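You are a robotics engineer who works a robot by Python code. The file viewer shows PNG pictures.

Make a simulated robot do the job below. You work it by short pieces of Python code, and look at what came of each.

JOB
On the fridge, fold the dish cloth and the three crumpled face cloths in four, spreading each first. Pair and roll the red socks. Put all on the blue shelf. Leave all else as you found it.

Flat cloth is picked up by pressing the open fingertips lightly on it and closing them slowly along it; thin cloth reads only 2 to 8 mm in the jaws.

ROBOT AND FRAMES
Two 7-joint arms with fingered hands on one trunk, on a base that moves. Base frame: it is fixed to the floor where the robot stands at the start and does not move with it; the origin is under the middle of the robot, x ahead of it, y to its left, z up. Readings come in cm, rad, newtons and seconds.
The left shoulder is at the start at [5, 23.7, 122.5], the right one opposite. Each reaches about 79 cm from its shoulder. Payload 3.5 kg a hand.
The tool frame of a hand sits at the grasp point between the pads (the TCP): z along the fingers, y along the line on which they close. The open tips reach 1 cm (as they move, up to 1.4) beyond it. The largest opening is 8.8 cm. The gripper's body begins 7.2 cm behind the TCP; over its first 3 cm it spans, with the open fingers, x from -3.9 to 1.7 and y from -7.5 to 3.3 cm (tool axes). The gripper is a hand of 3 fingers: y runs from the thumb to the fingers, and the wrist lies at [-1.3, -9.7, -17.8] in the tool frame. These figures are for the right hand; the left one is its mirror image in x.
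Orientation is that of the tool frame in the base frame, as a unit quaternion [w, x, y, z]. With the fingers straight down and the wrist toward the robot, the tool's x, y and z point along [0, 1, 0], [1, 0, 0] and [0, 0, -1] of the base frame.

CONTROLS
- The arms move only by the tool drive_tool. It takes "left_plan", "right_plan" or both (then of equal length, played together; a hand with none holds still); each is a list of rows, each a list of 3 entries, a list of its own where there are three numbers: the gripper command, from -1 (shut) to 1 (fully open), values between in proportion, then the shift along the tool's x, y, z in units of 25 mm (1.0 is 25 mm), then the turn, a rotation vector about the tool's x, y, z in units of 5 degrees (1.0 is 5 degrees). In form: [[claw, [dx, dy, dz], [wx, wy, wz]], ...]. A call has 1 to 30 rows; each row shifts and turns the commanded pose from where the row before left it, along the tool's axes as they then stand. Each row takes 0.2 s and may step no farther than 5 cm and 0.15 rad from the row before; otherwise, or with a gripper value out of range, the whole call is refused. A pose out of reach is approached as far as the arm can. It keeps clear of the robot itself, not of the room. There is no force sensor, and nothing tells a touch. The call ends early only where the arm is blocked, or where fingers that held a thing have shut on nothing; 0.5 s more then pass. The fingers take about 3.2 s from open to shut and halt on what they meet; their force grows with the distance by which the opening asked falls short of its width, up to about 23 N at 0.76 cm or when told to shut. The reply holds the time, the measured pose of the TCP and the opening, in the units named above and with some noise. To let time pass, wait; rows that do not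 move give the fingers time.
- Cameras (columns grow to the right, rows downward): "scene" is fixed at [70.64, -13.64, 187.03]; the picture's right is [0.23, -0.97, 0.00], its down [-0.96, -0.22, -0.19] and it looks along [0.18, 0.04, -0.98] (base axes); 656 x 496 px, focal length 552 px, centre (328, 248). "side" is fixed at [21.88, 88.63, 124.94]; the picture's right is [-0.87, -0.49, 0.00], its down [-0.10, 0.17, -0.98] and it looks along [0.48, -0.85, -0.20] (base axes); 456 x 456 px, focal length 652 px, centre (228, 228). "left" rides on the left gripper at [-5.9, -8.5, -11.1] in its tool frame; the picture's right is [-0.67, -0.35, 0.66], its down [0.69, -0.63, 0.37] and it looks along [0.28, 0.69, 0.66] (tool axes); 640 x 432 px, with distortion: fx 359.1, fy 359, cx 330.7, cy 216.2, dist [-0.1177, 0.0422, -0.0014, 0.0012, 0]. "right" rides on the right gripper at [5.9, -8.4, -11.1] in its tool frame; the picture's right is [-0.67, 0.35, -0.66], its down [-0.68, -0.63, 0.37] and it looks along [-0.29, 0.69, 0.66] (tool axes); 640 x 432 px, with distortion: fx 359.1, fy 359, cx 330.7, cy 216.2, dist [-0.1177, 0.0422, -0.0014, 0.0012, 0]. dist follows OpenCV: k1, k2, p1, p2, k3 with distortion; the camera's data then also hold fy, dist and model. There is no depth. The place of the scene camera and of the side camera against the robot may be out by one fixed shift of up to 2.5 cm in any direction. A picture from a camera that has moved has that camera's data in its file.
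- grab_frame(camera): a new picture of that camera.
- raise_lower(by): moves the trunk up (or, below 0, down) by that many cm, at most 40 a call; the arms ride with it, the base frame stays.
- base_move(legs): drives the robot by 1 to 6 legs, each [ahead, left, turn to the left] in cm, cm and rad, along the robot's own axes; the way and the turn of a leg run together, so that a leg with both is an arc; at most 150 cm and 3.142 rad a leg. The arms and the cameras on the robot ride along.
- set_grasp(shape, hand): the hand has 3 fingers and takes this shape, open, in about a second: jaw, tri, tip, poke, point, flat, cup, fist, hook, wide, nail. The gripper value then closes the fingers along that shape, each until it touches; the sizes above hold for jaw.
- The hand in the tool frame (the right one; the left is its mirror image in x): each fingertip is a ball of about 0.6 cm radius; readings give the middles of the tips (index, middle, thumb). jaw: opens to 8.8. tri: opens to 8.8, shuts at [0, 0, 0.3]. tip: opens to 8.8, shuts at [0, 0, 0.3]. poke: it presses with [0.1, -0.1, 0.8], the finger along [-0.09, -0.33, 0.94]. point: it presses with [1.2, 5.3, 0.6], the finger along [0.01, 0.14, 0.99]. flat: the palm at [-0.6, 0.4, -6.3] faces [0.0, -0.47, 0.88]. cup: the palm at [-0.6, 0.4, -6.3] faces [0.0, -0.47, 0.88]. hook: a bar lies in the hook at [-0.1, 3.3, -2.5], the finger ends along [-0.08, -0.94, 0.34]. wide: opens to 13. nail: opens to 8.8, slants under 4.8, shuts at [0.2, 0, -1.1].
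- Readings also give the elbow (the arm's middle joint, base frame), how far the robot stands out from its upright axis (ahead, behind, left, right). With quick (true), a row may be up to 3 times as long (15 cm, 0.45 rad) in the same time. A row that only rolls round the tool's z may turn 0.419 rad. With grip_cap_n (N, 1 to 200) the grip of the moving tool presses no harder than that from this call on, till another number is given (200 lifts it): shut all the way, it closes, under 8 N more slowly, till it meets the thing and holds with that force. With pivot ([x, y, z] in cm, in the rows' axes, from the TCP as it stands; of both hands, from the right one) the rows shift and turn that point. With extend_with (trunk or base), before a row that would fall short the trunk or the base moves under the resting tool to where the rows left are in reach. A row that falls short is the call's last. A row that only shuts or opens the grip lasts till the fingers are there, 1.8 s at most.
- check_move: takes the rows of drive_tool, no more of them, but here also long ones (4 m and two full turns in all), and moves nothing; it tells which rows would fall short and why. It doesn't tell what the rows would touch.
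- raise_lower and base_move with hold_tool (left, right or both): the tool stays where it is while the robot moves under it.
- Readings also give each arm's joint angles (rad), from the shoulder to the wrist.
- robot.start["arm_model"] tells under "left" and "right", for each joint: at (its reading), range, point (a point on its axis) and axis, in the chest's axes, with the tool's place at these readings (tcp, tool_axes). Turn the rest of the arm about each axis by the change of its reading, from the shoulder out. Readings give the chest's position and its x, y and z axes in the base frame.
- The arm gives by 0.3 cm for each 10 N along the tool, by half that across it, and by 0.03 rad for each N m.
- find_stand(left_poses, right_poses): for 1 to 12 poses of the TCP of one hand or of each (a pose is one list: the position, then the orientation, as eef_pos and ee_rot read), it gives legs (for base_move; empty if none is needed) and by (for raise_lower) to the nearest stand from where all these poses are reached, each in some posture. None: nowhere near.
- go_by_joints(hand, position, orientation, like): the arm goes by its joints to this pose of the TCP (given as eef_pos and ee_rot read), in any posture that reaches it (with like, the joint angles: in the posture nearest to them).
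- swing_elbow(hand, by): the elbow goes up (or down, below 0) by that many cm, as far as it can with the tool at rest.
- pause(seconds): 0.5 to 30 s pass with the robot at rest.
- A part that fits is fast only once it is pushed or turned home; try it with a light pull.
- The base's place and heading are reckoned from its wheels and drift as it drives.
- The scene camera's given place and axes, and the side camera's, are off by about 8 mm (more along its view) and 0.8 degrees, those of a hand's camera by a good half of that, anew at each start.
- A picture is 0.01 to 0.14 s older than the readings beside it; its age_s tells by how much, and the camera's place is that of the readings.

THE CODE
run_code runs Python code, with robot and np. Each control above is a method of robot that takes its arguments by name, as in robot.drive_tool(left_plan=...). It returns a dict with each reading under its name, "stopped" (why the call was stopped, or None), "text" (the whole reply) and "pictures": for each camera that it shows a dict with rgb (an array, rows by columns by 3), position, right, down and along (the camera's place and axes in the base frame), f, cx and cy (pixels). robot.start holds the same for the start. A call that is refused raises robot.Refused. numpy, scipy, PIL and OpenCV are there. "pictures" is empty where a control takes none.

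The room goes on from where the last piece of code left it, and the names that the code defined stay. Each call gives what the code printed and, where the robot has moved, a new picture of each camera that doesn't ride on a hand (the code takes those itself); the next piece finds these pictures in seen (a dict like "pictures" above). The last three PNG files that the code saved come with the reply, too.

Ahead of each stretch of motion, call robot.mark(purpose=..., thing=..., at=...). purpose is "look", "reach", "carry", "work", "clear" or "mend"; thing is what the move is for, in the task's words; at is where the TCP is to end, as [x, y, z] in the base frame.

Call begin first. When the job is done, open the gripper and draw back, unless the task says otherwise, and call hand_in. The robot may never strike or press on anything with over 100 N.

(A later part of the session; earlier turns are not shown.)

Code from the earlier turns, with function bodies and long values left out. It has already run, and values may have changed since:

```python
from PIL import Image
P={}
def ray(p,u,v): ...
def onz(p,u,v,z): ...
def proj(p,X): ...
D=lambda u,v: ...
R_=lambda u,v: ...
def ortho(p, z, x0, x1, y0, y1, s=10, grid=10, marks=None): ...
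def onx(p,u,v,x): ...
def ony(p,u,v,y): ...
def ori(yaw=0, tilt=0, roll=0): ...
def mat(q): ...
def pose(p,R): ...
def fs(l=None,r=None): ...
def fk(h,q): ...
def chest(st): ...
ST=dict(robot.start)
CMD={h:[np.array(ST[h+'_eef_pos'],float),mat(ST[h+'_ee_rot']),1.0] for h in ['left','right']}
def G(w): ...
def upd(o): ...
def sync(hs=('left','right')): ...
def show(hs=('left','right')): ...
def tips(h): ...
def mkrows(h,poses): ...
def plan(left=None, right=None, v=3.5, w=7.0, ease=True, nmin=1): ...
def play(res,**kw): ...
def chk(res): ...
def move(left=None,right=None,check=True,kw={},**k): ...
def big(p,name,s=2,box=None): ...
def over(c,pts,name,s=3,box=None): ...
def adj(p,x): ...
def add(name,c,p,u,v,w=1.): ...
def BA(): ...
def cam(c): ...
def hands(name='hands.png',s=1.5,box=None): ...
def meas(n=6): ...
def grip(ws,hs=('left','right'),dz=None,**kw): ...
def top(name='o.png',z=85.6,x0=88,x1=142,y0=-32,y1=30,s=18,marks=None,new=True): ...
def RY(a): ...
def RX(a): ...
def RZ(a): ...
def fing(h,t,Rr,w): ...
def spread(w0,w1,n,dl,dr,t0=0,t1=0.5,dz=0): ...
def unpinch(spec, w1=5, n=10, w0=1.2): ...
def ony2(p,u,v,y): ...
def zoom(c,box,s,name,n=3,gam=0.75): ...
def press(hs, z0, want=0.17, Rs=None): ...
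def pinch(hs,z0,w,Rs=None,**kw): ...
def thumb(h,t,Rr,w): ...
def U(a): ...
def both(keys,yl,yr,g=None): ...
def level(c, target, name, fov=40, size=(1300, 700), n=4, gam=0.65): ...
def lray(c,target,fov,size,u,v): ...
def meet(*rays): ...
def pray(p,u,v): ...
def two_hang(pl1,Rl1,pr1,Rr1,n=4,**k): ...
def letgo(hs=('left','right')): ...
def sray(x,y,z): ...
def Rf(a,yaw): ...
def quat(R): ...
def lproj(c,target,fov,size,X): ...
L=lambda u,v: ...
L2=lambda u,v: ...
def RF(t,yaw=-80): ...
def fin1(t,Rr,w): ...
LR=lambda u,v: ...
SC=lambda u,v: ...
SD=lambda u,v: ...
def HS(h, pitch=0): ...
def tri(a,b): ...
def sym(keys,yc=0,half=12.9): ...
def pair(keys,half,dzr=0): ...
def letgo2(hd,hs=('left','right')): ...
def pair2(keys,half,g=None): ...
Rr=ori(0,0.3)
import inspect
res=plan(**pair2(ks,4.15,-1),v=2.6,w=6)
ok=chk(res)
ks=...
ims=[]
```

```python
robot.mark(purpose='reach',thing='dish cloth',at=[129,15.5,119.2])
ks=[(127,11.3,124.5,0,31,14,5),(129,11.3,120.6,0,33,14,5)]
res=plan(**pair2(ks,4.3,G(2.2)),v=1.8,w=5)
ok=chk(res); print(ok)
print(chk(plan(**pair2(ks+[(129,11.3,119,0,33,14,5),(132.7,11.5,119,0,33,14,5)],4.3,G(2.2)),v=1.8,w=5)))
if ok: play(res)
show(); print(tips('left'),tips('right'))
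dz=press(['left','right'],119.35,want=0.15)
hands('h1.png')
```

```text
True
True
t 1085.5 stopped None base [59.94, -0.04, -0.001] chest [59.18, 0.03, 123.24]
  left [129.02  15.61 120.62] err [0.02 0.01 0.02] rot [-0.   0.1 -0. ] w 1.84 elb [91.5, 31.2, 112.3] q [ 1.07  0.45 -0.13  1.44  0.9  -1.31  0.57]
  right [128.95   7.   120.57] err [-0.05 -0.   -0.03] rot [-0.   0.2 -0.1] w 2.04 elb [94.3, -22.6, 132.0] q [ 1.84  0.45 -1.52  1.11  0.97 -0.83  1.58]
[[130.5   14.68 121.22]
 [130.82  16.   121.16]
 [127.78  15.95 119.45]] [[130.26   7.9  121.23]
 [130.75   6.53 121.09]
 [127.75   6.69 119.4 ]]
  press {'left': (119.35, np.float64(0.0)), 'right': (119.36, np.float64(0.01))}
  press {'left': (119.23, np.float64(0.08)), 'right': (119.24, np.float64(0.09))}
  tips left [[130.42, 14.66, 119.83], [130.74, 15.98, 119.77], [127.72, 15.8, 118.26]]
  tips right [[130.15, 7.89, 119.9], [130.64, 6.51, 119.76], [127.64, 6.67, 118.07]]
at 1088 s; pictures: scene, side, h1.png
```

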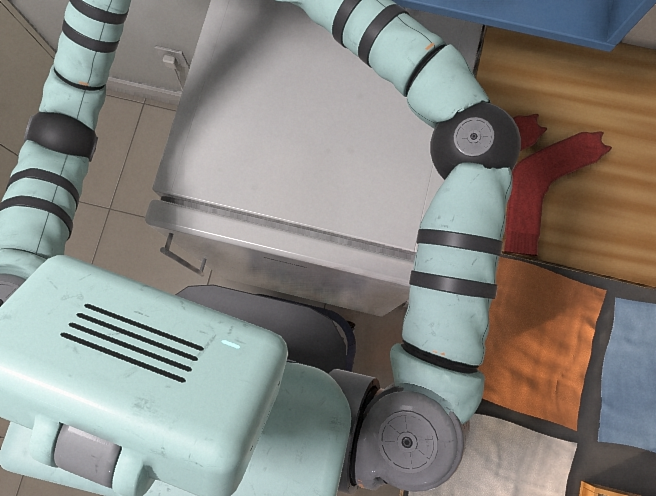

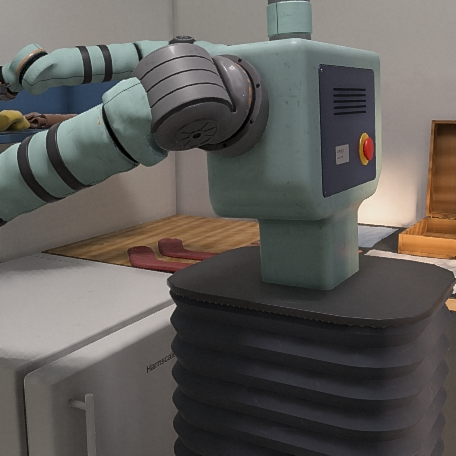

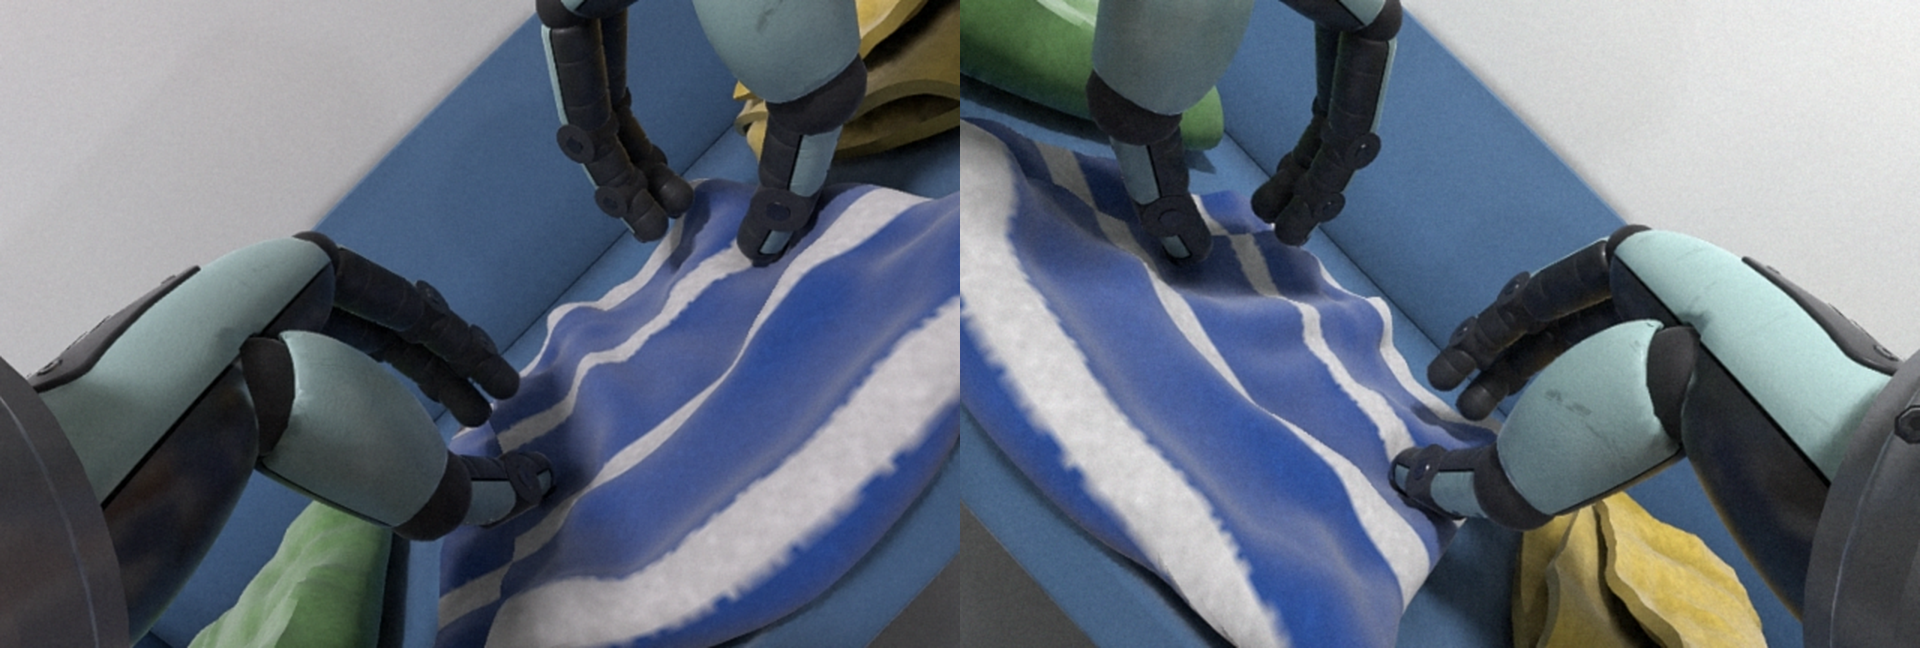

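```python
robot.mark(purpose='carry',thing='dish cloth',at=[132.5,15.8,119.2])
move(**{h:[(CMD[h][0]+[0.3,0,-0.08],None),(CMD[h][0]+[3.4,0.2,-0.08],None)] for h in ['left','right']},v=0.7)
show()
robot.mark(purpose='clear',thing='dish cloth',at=[120,18,128])
move(**pair2([(132.2,11.5,121.5,0,33,14,5),(128,11.5,125.5,0,30,14,5),(120,11.5,128,0,22,12,4)],4.8,G(2.2)),v=1.8,w=5)
hands('h1.png')
ims=[]
for h in ['left','right']:
    ims.append(np.array(ortho(P[h],118.2,112,144,-6,30,22,grid=5)))
Image.fromarray(np.hstack(ims)).save('oh.png')
```

```text
t 1090.6 stopped None base [59.94, -0.04, -0.001] chest [59.04, 0.01, 123.3]
  left [132.26  15.71 119.31] err [-0.14 -0.09  0.26] rot [-0.1  0.2 -0.2] w 2.16 elb [92.3, 30.1, 113.8] q [ 1.13  0.44 -0.14  1.24  0.88 -1.16  0.45]
  right [132.27   7.13 119.14] err [-0.13 -0.07  0.04] rot [-0.   0.2 -0.1] w 2.16 elb [94.3, -19.3, 130.2] q [ 1.82  0.33 -1.55  0.84  1.03 -0.67  1.4 ]
at 1094 s; pictures: scene, side, h1.png, oh.png
```

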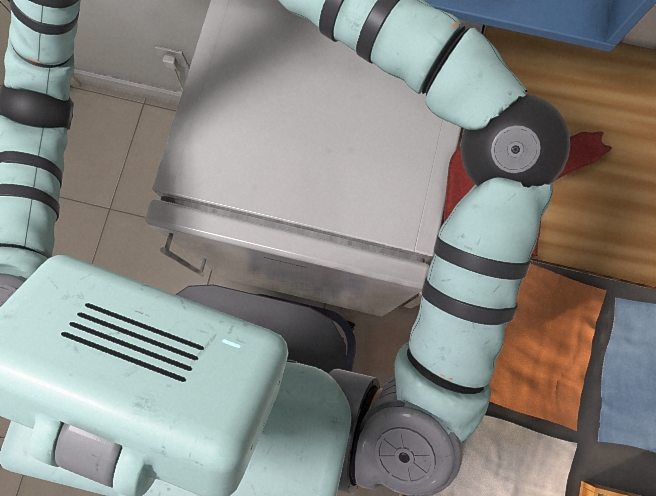

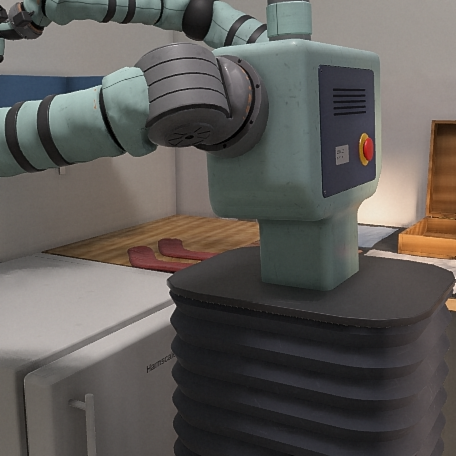

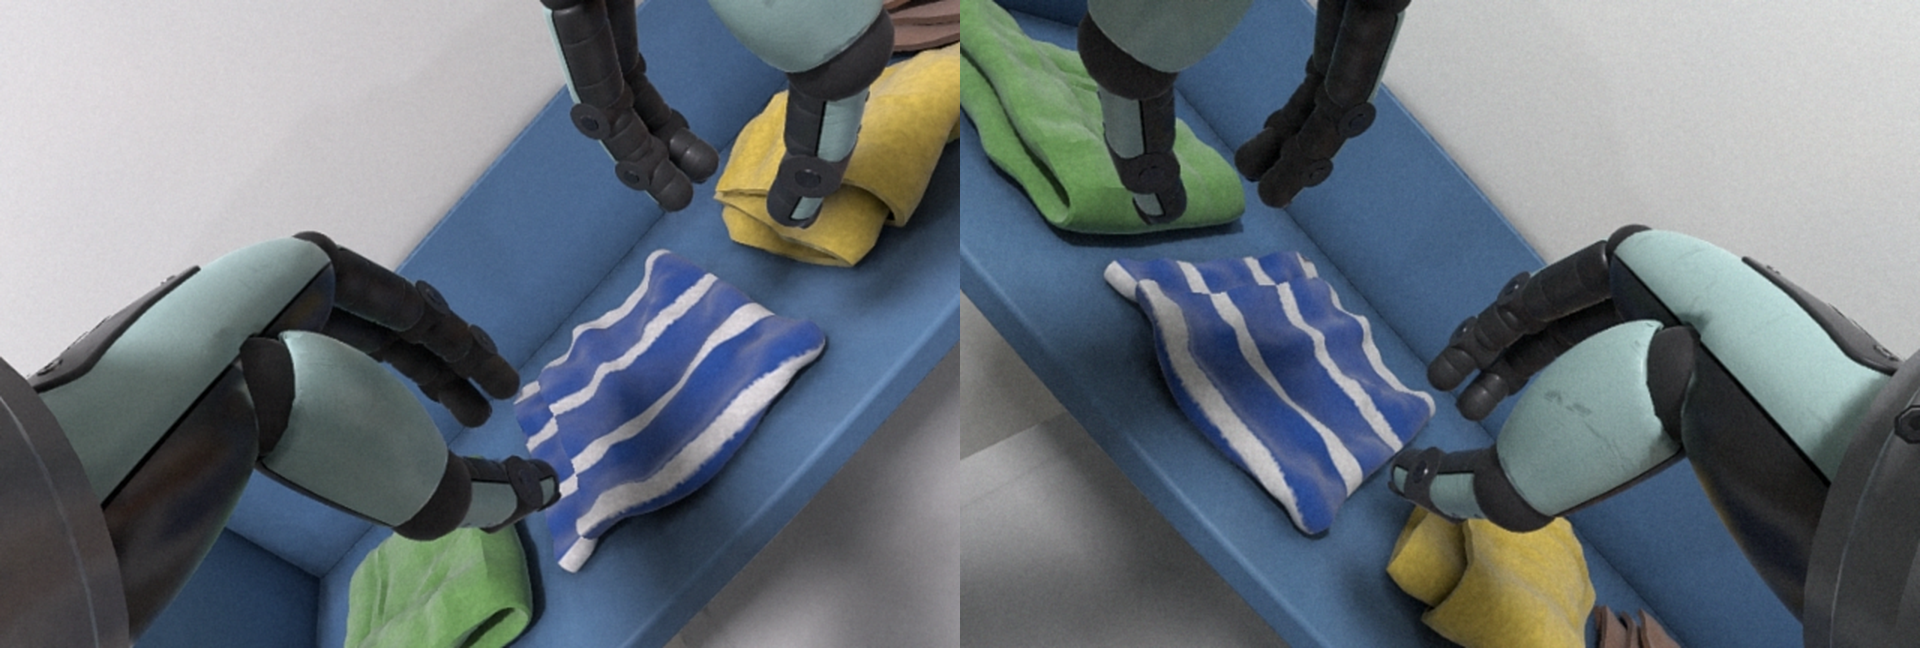

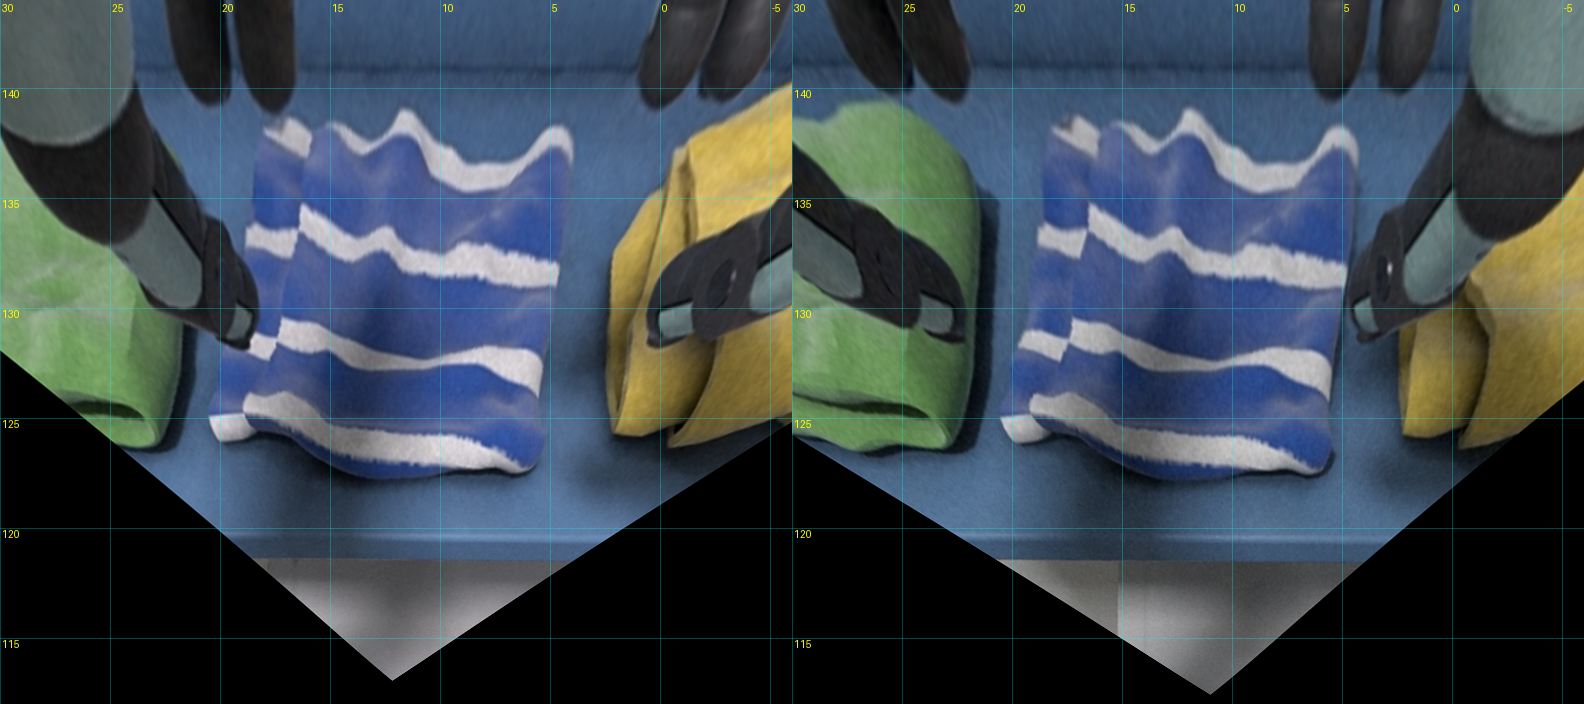

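```python
am=robot.start['arm_model']['right']; print(am)
p=cam('scene')
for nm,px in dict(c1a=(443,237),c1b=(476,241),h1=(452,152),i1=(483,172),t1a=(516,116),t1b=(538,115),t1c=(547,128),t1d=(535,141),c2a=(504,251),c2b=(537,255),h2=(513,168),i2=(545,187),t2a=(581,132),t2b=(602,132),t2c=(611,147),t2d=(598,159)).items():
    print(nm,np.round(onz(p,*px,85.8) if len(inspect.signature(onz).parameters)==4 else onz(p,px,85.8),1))
zoom('side',(110,215,250,295),9,'s.png',n=6)
```

```text
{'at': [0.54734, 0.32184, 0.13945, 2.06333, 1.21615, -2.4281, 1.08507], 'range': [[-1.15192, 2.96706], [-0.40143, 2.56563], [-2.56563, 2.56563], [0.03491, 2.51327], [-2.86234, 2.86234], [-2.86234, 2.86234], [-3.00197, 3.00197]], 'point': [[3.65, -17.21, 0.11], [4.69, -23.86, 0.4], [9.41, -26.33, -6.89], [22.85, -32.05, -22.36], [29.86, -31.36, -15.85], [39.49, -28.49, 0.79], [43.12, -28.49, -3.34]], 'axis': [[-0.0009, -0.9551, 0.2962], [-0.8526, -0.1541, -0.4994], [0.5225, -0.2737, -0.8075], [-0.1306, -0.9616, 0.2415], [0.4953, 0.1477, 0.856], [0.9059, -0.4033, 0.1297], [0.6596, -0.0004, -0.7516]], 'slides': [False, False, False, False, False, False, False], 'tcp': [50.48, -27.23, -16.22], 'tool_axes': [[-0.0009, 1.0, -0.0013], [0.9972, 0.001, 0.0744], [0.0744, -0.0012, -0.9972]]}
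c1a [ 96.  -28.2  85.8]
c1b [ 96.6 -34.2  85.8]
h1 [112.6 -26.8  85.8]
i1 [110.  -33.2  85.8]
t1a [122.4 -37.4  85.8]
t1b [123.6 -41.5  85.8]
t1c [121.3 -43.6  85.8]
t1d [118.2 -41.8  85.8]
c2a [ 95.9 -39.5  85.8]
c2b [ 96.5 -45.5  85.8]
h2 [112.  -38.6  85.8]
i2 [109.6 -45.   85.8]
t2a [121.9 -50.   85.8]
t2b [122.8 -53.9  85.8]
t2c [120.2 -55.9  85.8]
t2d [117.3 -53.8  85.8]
at 1094 s; pictures: s.png
```

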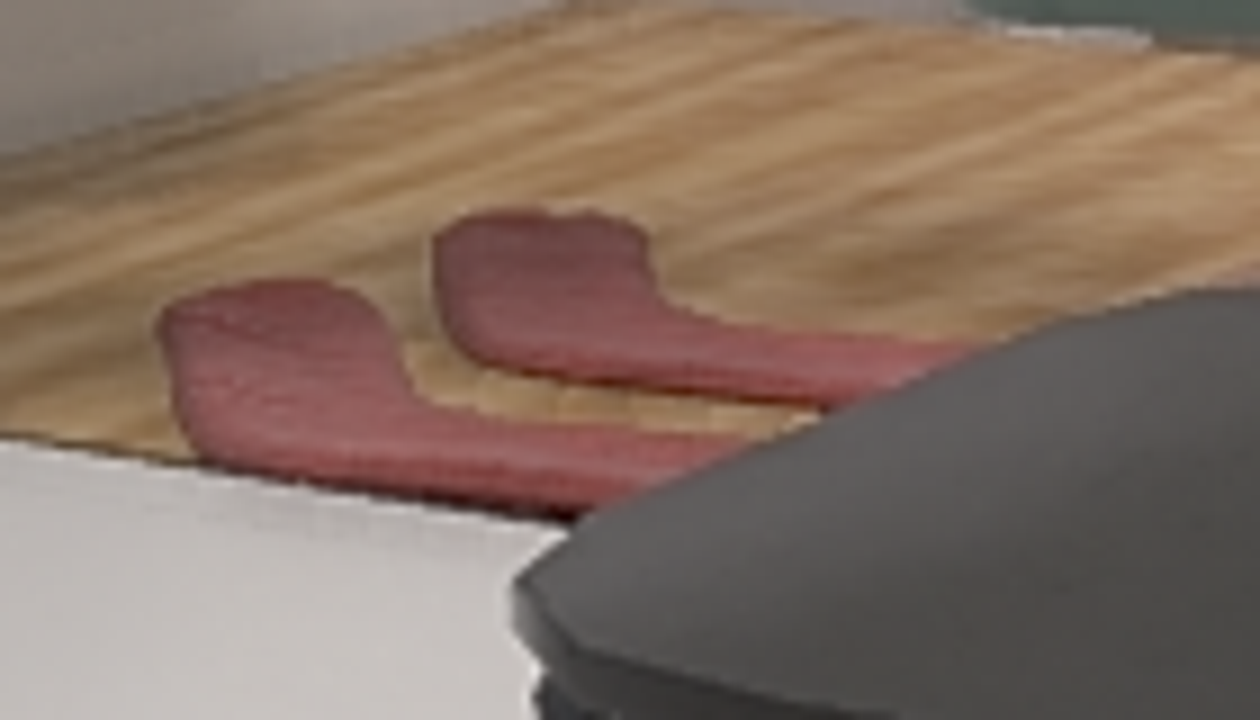

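```python
robot.mark(purpose='reach',thing='red sock',at=[98.8,-31.1,86.3])
L=[((111,19,127),ori(-25,18),G(3.2)),((107,23,114),ori(-55,12),G(3.2)),((110,25,102),ori(-85,8),G(3.2)),((111,25,99),ori(-90,8),G(3.2))]
Rk=[((111,0,127),ori(25,15),G(3.2)),((104,-16,113),ori(55,8),G(3.2)),((99.5,-29,96),ori(88,2),G(3.2)),((98.8,-31.1,89),ori(94,1.2),G(3.2))]
move(left=L,right=Rk,v=3.5,w=7)
show()
T=tips('right'); print(T)
cam('right'); ortho(P['right'],86,90,128,-58,-20,24,grid=5,marks=[t[:2] for t in T]).save('oh.png')
hands()
```

```text
t 1098.8 stopped None base [59.94, -0.04, -0.001] chest [59.04, -0.12, 123.33]
  left [110.97  24.89  99.05] err [-0.03 -0.11  0.05] rot [-0.1  0.1  0.3] w 2.68 elb [85.0, 35.8, 105.4] q [ 0.74  0.51  0.1   1.3   2.19 -2.4  -0.33]
  right [ 98.62 -31.08  88.93] err [-0.18  0.02 -0.07] rot [ 0.1  0.1 -0.3] w 3.08 elb [77.6, -50.9, 121.4] q [ 0.92  1.38 -1.34  1.69  2.54 -1.03 -1.31]
[[ 98.04 -28.96  88.75]
 [ 99.34 -28.8   88.59]
 [ 98.81 -33.37  88.6 ]]
at 1099 s; pictures: scene, side, oh.png, hands.png
```

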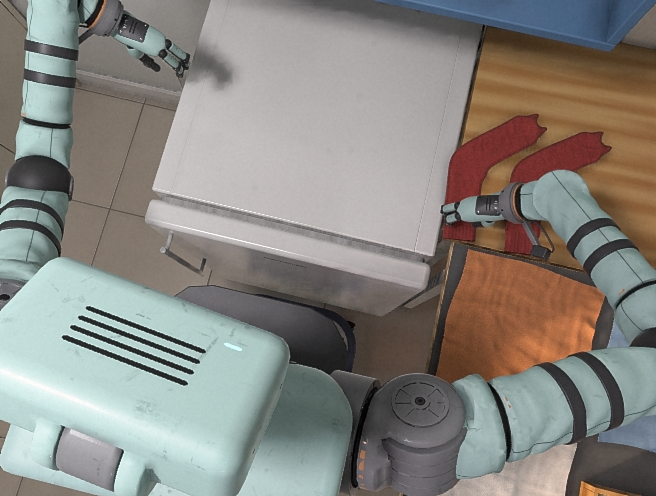

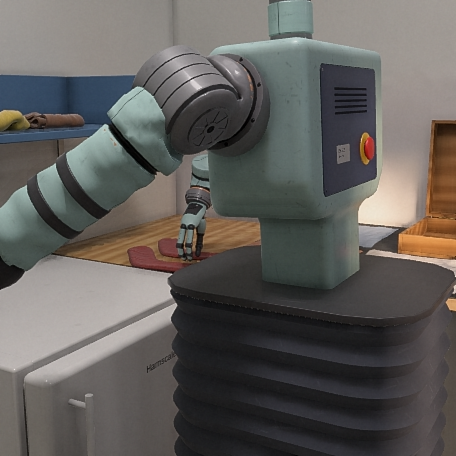

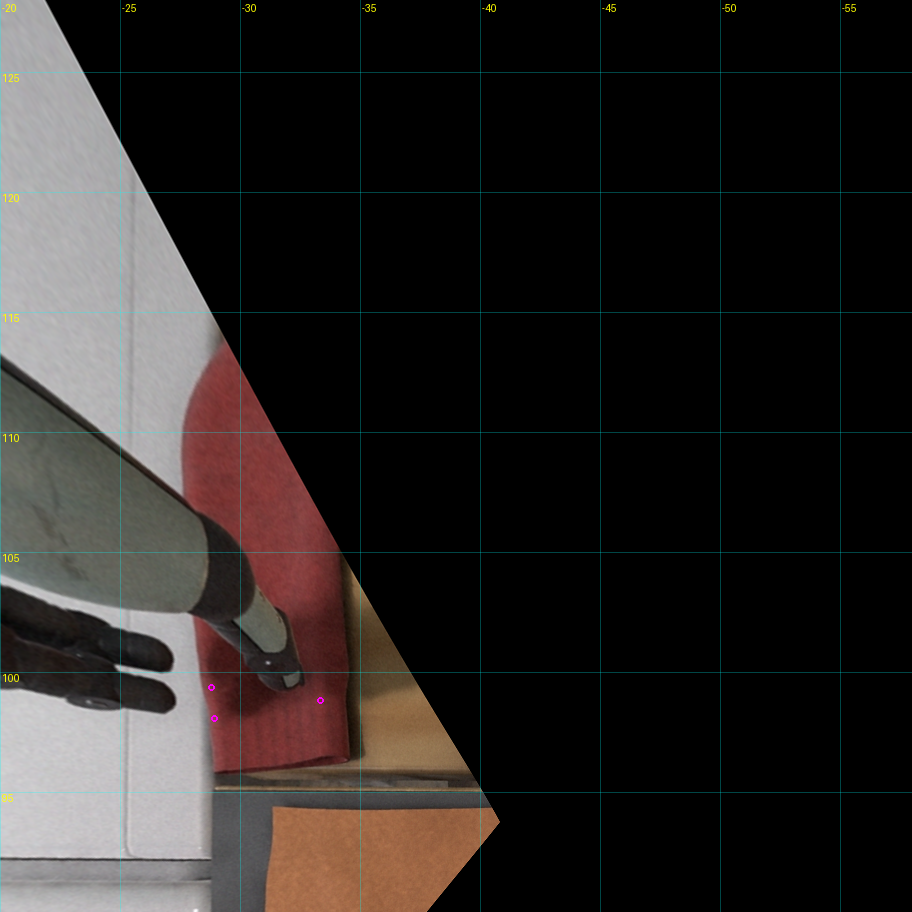

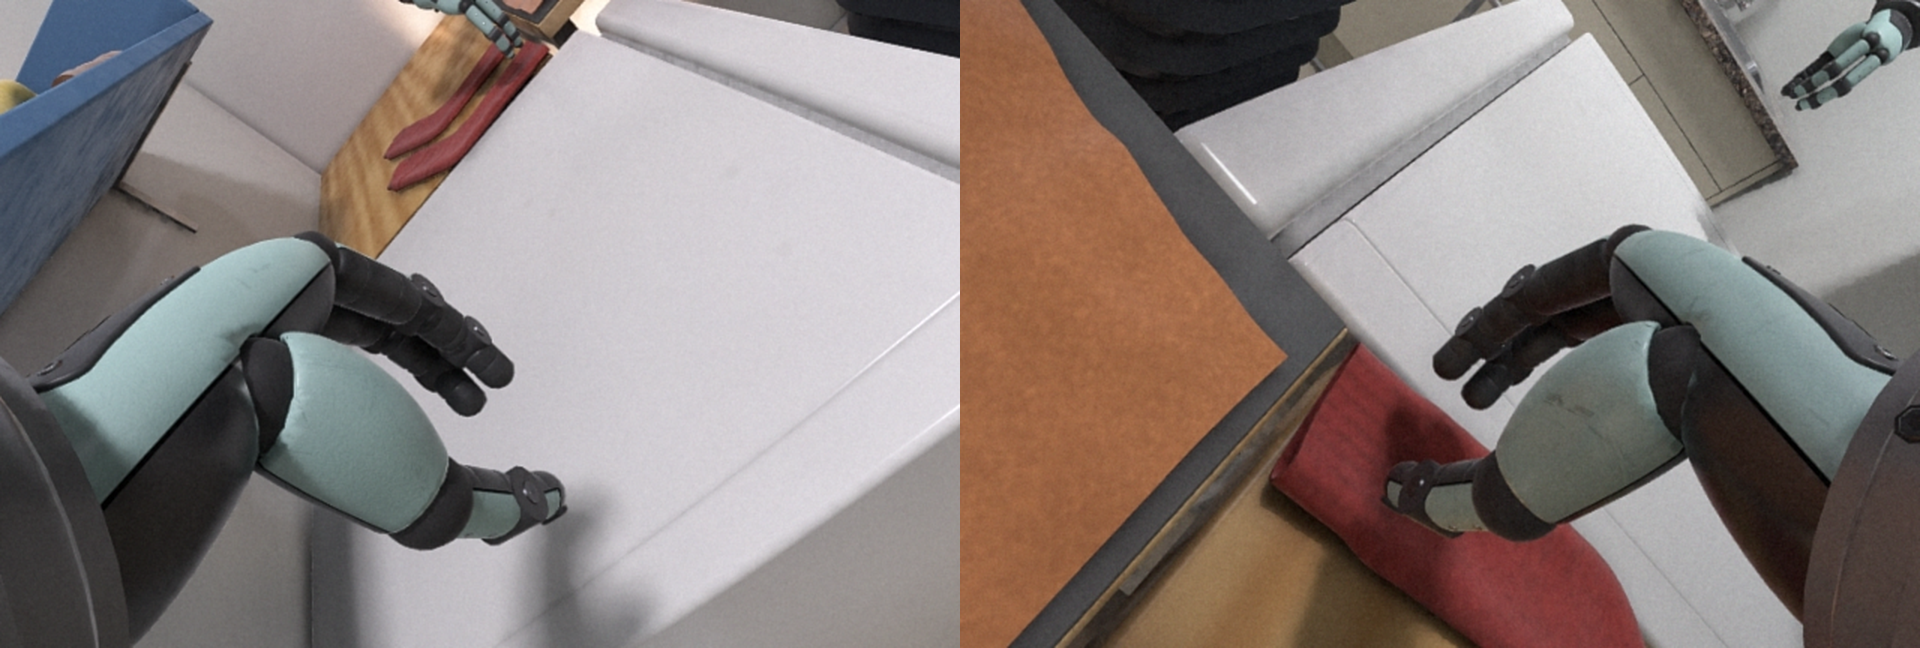

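```python
robot.mark(purpose='reach',thing='red sock',at=[98.6,-31.7,86.2])
move(right=[((98.6,-31.7,87.4),None)],v=1.0)
dz=press(['right'],86.3,want=0.17)
zoom('right',(200,160,560,432),3,'r0.png',n=2)
grip(list(np.arange(2.8,1.1,-0.4))+[0,0,0],hs=['right'],dz=dz)
show(['right']); print(ST['right_fingertips'])
zoom('right',(200,160,560,432),3,'r1.png',n=2)
```

```text
press {'right': (86.34, np.float64(0.04))}
  press {'right': (86.11, np.float64(0.01))}
  press {'right': (86.09, np.float64(0.19))}
  tips right [[97.85, -29.49, 85.91], [99.21, -29.35, 85.74], [98.55, -33.84, 85.82]]
t 1104.1 stopped None base [59.94, -0.04, -0.001] chest [59.03, -0.09, 123.33]
  right [ 98.41 -31.56  85.98] err [-0.19  0.14  0.05] rot [ 0.1  0.1 -0.3] w 0.6 elb [77.8, -50.6, 119.5] q [ 0.86  1.33 -1.33  1.62  2.53 -1.01 -1.37]
[[0.97, 0.65, 0.28], [-1.01, 0.72, 0.14], [0.06, -0.25, 0.01]]
at 1104 s; pictures: scene, side, r0.png, r1.png
```

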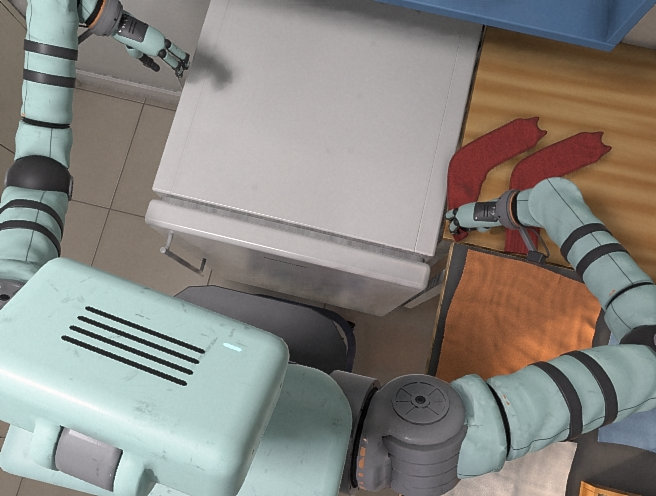

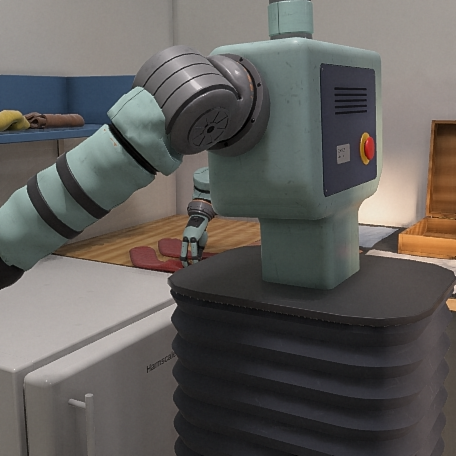

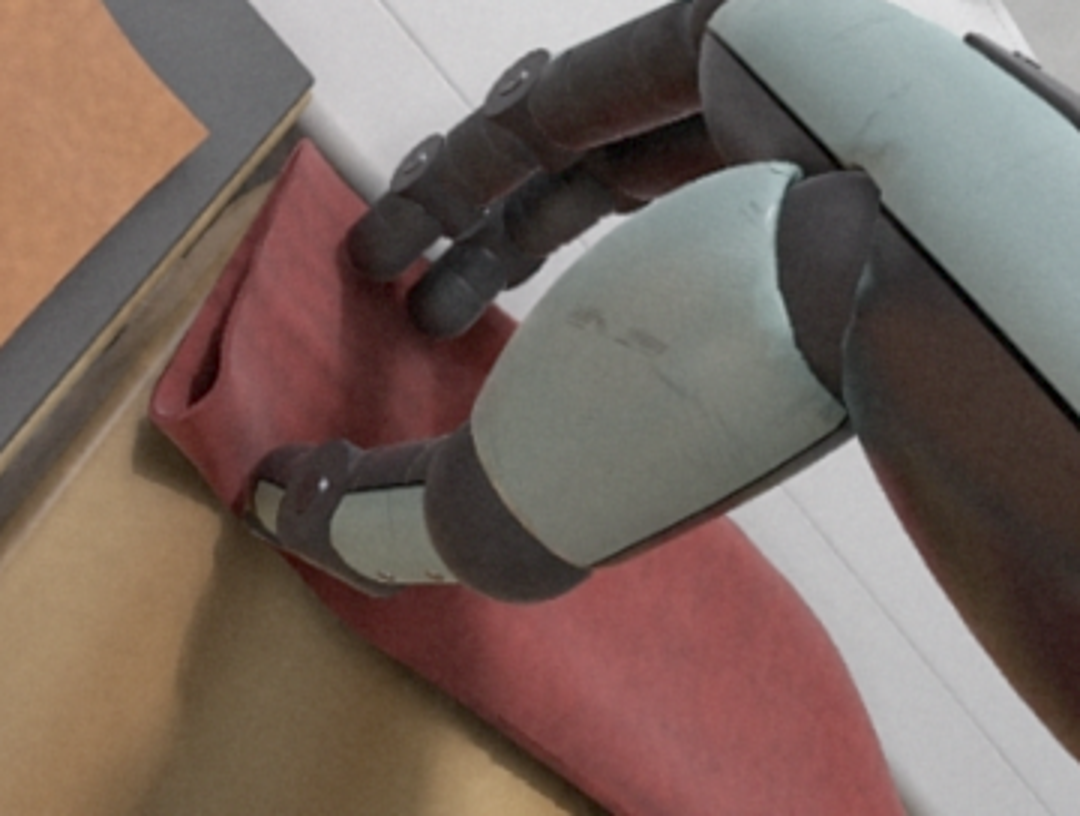

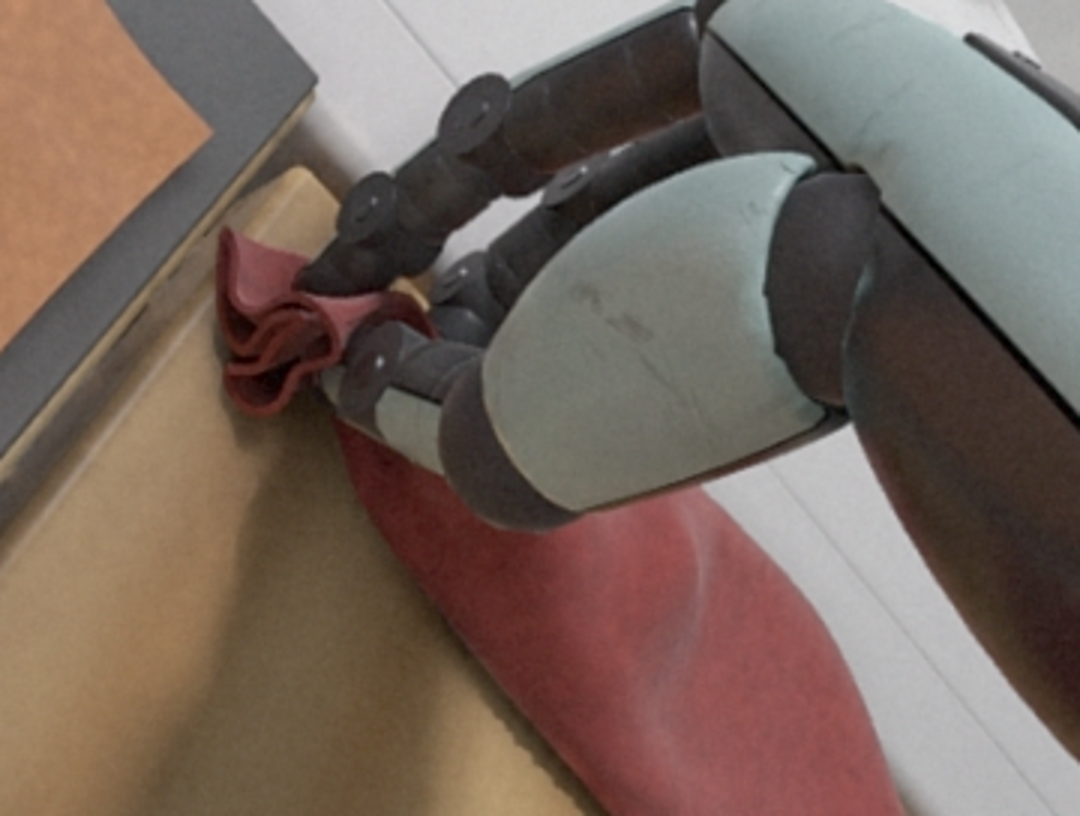

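```python
robot.mark(purpose='carry',thing='red sock',at=[102.4,-14,114.5])
move(right=[((99,-30.5,89),ori(92,1.2)),((100.5,-26,98),ori(72,2)),((102,-19,110),ori(42,3)),((102.4,-14.5,114.5),ori(32.5,3))],v=2.6,w=6)
show(['right']); print(ST['right_fingertips'])
level('left',(102,-14,100),'lv.png',fov=50,size=(1000,900),n=2)
```

```text
t 1108.2 stopped None base [59.94, -0.04, -0.001] chest [59.06, -0.05, 123.3]
  right [102.3  -14.44 114.47] err [-0.1   0.06 -0.03] rot [ 0.1 -0.3  0.1] w 0.1 elb [81.1, -47.0, 134.9] q [ 1.74  1.4  -1.43  2.29  1.64 -1.06  1.15]
[[0.71, 0.57, 0.3], [-0.89, 0.76, 0.38], [-0.08, -0.14, 0.07]]
at 1108 s; pictures: scene, side, lv.png
```

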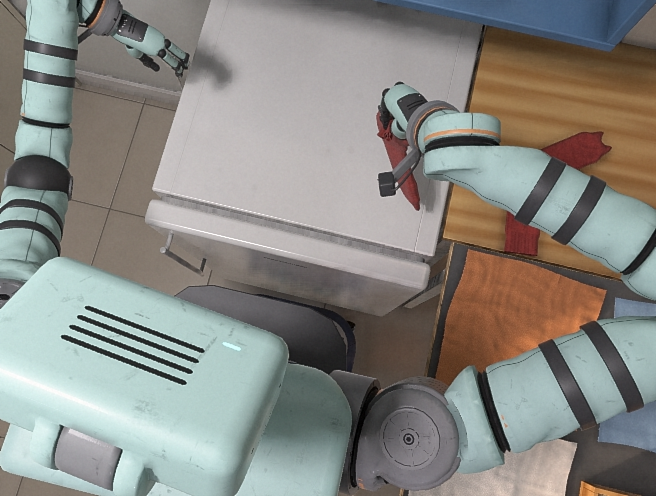

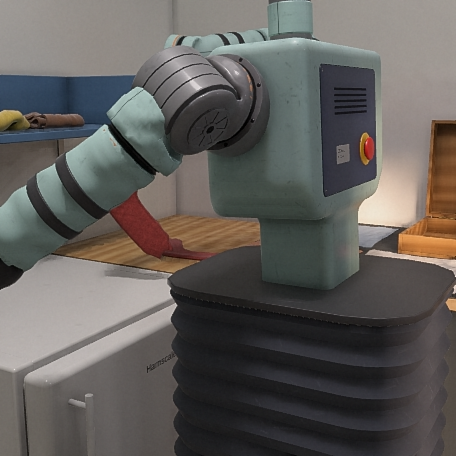

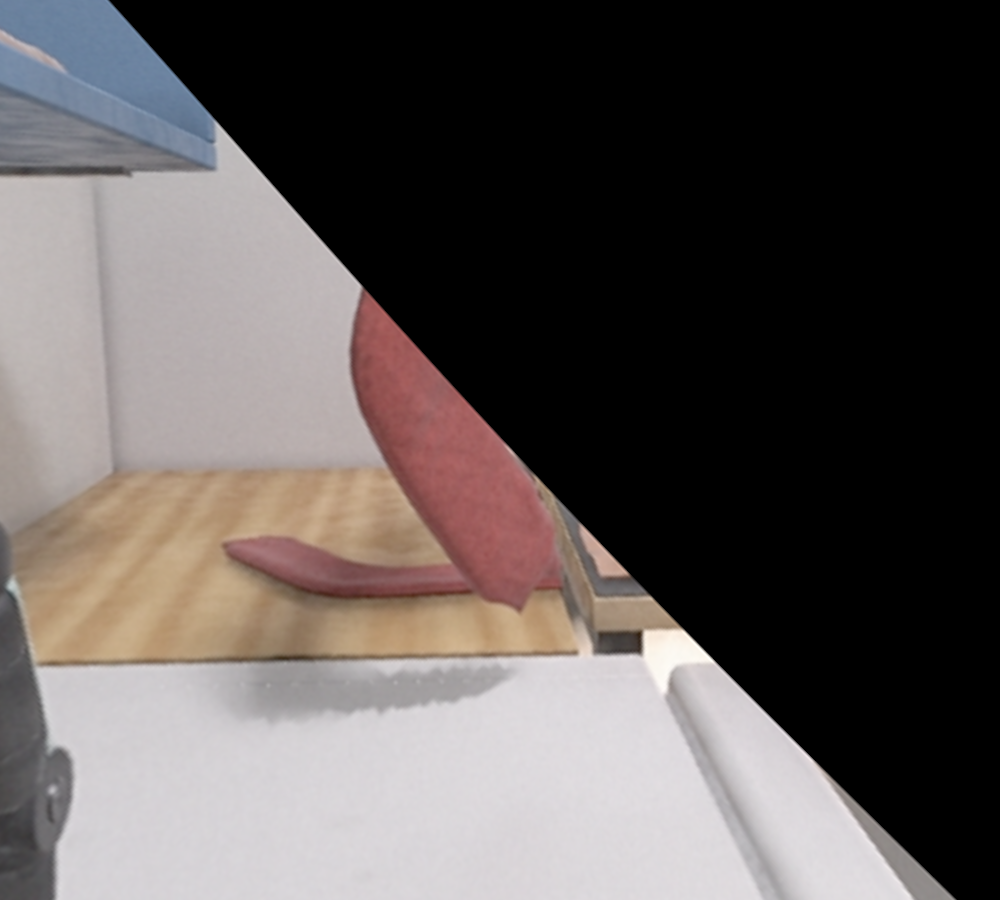

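```python
p=cam('scene'); s_=cam('side'); 
print('toe',meet([ray(p,417,209),ray(s_,160,258)]) if True else '')
robot.mark(purpose='carry',thing='red sock',at=[100.5,13,86.4])
Rr=ori(32.5,2)
move(right=[((102.2,-9,110),Rr),((101.7,-2,103),Rr),((101.2,4.5,96.3),Rr),((100.7,10.5,90),Rr),((100.5,13,87.0),ori(32.5,1.2))],v=2.2,w=6)
show(['right'])
top('o.png',x0=88,x1=120,y0=-22,y1=24,s=22)
level('left',(102,0,86),'lv.png',fov=60,size=(1100,700),n=2)
```

```text
Traceback (most recent call last):
  File "code317", line 2, in <module>
    print('toe',meet([ray(p,417,209),ray(s_,160,258)]) if True else '')
                ~~~~^^^^^^^^^^^^^^^^^^^^^^^^^^^^^^^^^^
  File "code94", line 6, in meet
    A=sum(np.eye(3)-np.outer(d,d) for c,d in rays); b=sum((np.eye(3)-np.outer(d,d))@c for c,d in rays)
  File "code94", line 6, in <genexpr>
    A=sum(np.eye(3)-np.outer(d,d) for c,d in rays); b=sum((np.eye(3)-np.outer(d,d))@c for c,d in rays)
          ~~~~~~~~~^~~~~~~~~~~~~~
ValueError: operands could not be broadcast together with shapes (3,3) (6,6)
at 1109 s; pictures: none, as the robot has not moved
```

```python
robot.mark(purpose='carry',thing='red sock',at=[100.5,13,86.4])
Rr=ori(32.5,2)
move(right=[((102.2,-9,110),Rr),((101.7,-2,103),Rr),((101.2,4.5,96.3),Rr),((100.7,10.5,90),Rr),((100.5,13,87.0),ori(32.5,1.2))],v=2.2,w=6)
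show(['right'])
top('o.png',x0=88,x1=120,y0=-22,y1=24,s=22)
level('left',(102,0,86),'lv.png',fov=60,size=(1100,700),n=2)
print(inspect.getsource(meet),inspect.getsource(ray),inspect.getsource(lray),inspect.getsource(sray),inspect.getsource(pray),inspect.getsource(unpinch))
```

```text
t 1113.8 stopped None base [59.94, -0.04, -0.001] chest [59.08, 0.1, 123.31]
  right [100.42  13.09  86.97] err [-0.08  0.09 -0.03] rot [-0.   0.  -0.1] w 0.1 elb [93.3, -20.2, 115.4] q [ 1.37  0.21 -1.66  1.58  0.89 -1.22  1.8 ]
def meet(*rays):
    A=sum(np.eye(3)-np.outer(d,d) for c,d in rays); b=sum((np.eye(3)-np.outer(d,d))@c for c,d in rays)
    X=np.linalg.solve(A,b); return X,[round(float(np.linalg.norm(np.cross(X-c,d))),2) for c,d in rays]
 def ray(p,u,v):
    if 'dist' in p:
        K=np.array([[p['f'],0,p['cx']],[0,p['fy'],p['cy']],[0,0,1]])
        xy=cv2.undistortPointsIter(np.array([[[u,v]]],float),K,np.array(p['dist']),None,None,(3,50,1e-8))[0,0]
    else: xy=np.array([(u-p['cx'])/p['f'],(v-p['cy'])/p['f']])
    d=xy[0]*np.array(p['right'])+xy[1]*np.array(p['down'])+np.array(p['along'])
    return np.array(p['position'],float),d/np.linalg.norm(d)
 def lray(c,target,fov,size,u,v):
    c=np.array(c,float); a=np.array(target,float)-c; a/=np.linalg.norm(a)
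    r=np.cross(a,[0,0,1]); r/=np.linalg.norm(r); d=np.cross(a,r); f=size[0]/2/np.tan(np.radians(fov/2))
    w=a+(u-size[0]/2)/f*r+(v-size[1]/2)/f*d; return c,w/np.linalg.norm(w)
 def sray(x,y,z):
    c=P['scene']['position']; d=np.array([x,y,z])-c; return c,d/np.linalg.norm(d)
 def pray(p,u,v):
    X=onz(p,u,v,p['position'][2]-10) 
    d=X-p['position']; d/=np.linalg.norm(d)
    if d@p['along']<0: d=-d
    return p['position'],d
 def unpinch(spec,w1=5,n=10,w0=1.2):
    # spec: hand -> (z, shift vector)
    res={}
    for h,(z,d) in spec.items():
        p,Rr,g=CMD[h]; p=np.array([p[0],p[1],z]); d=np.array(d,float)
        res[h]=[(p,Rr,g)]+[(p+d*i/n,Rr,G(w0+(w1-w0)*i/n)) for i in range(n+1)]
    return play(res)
at 1114 s; pictures: scene, side, o.png, lv.png
```

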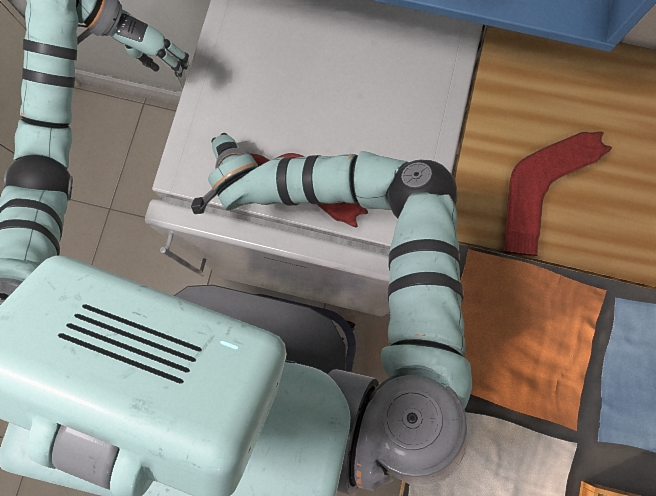

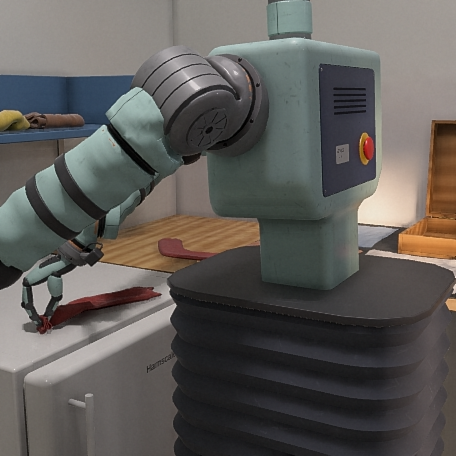

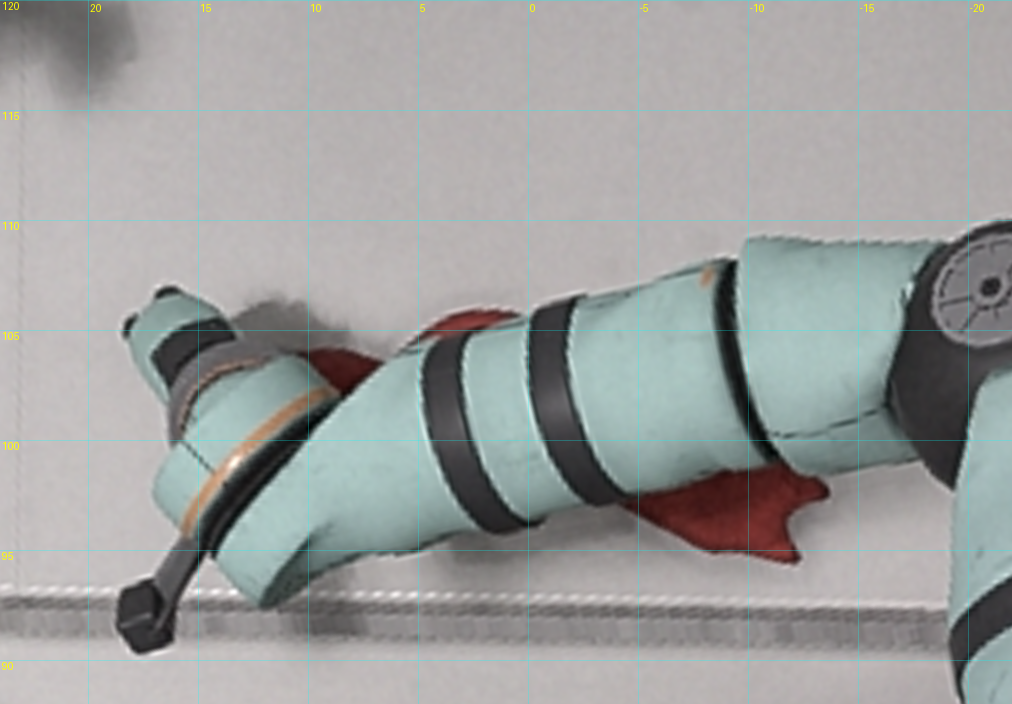

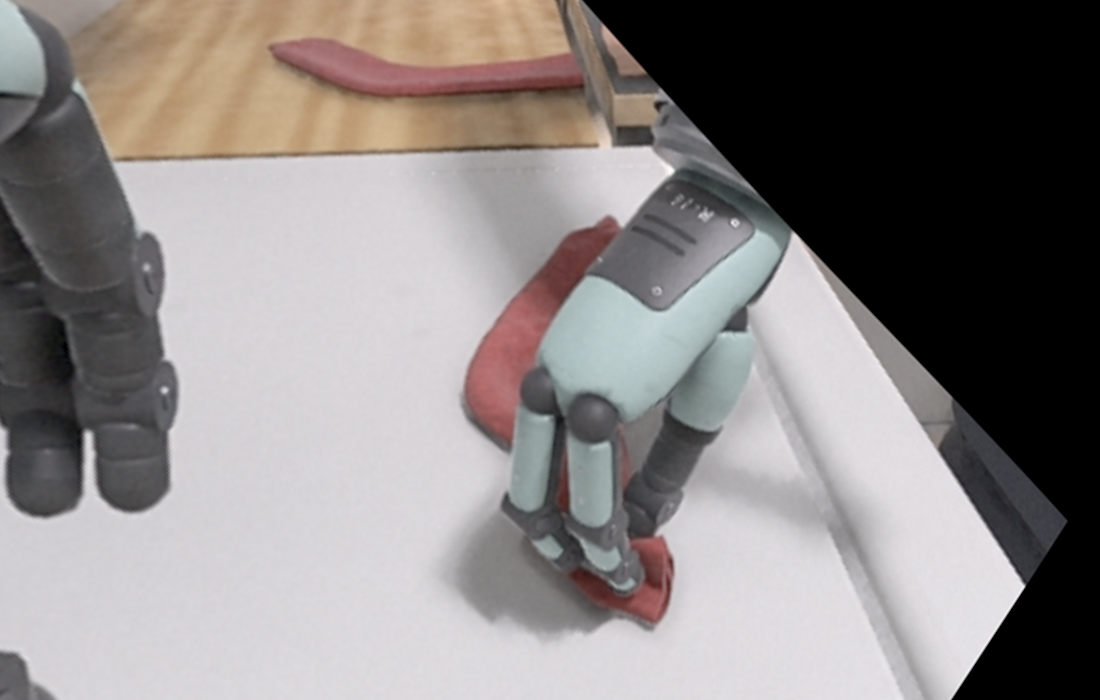

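```python
robot.mark(purpose='clear',thing='red sock',at=[100.5,13,90])
Rr=ori(24,1.2)
move(right=[((100.4,13.2,86.25),Rr)],v=1.0)
grip([1.0,1.5,2.0,2.5,3.0,3.4,3.4],hs=['right'])
move(right=[((100.4,13.2,88.5),Rr,G(3.2))],v=1.0,ease=False)
robot.mark(purpose='reach',thing='red sock',at=[98.6,-42.6,86.2])
move(right=[((100.2,5,94),ori(35,1.2),G(3.2)),((99.3,-32,96),ori(85,1.2),G(3.2)),((98.8,-42.7,89.2),ori(94,1.2),G(3.2))],v=3.5,w=7)
show(['right'])
top('o.png',x0=88,x1=120,y0=-22,y1=24,s=22)
T=tips('right'); print(T)
cam('right'); ortho(P['right'],86,90,118,-54,-32,28,grid=5,marks=[t[:2] for t in T]).save('oh.png')
level('left',(102,0,86),'lv.png',fov=50,size=(1100,700),n=2)
```

```text
t 1123.7 stopped None base [59.93, -0.04, -0.001] chest [59.08, -0.15, 123.12]
  right [ 98.7  -42.65  89.08] err [-0.1   0.05 -0.12] rot [ 0.1  0.1 -0.4] w 3.12 elb [76.1, -51.7, 122.2] q [ 0.89  1.45 -1.38  1.38  2.84 -1.31 -1.57]
[[ 98.01 -40.47  88.84]
 [ 99.46 -40.41  88.89]
 [ 98.85 -44.95  88.71]]
at 1124 s; pictures: scene, side, o.png, oh.png, lv.png
```

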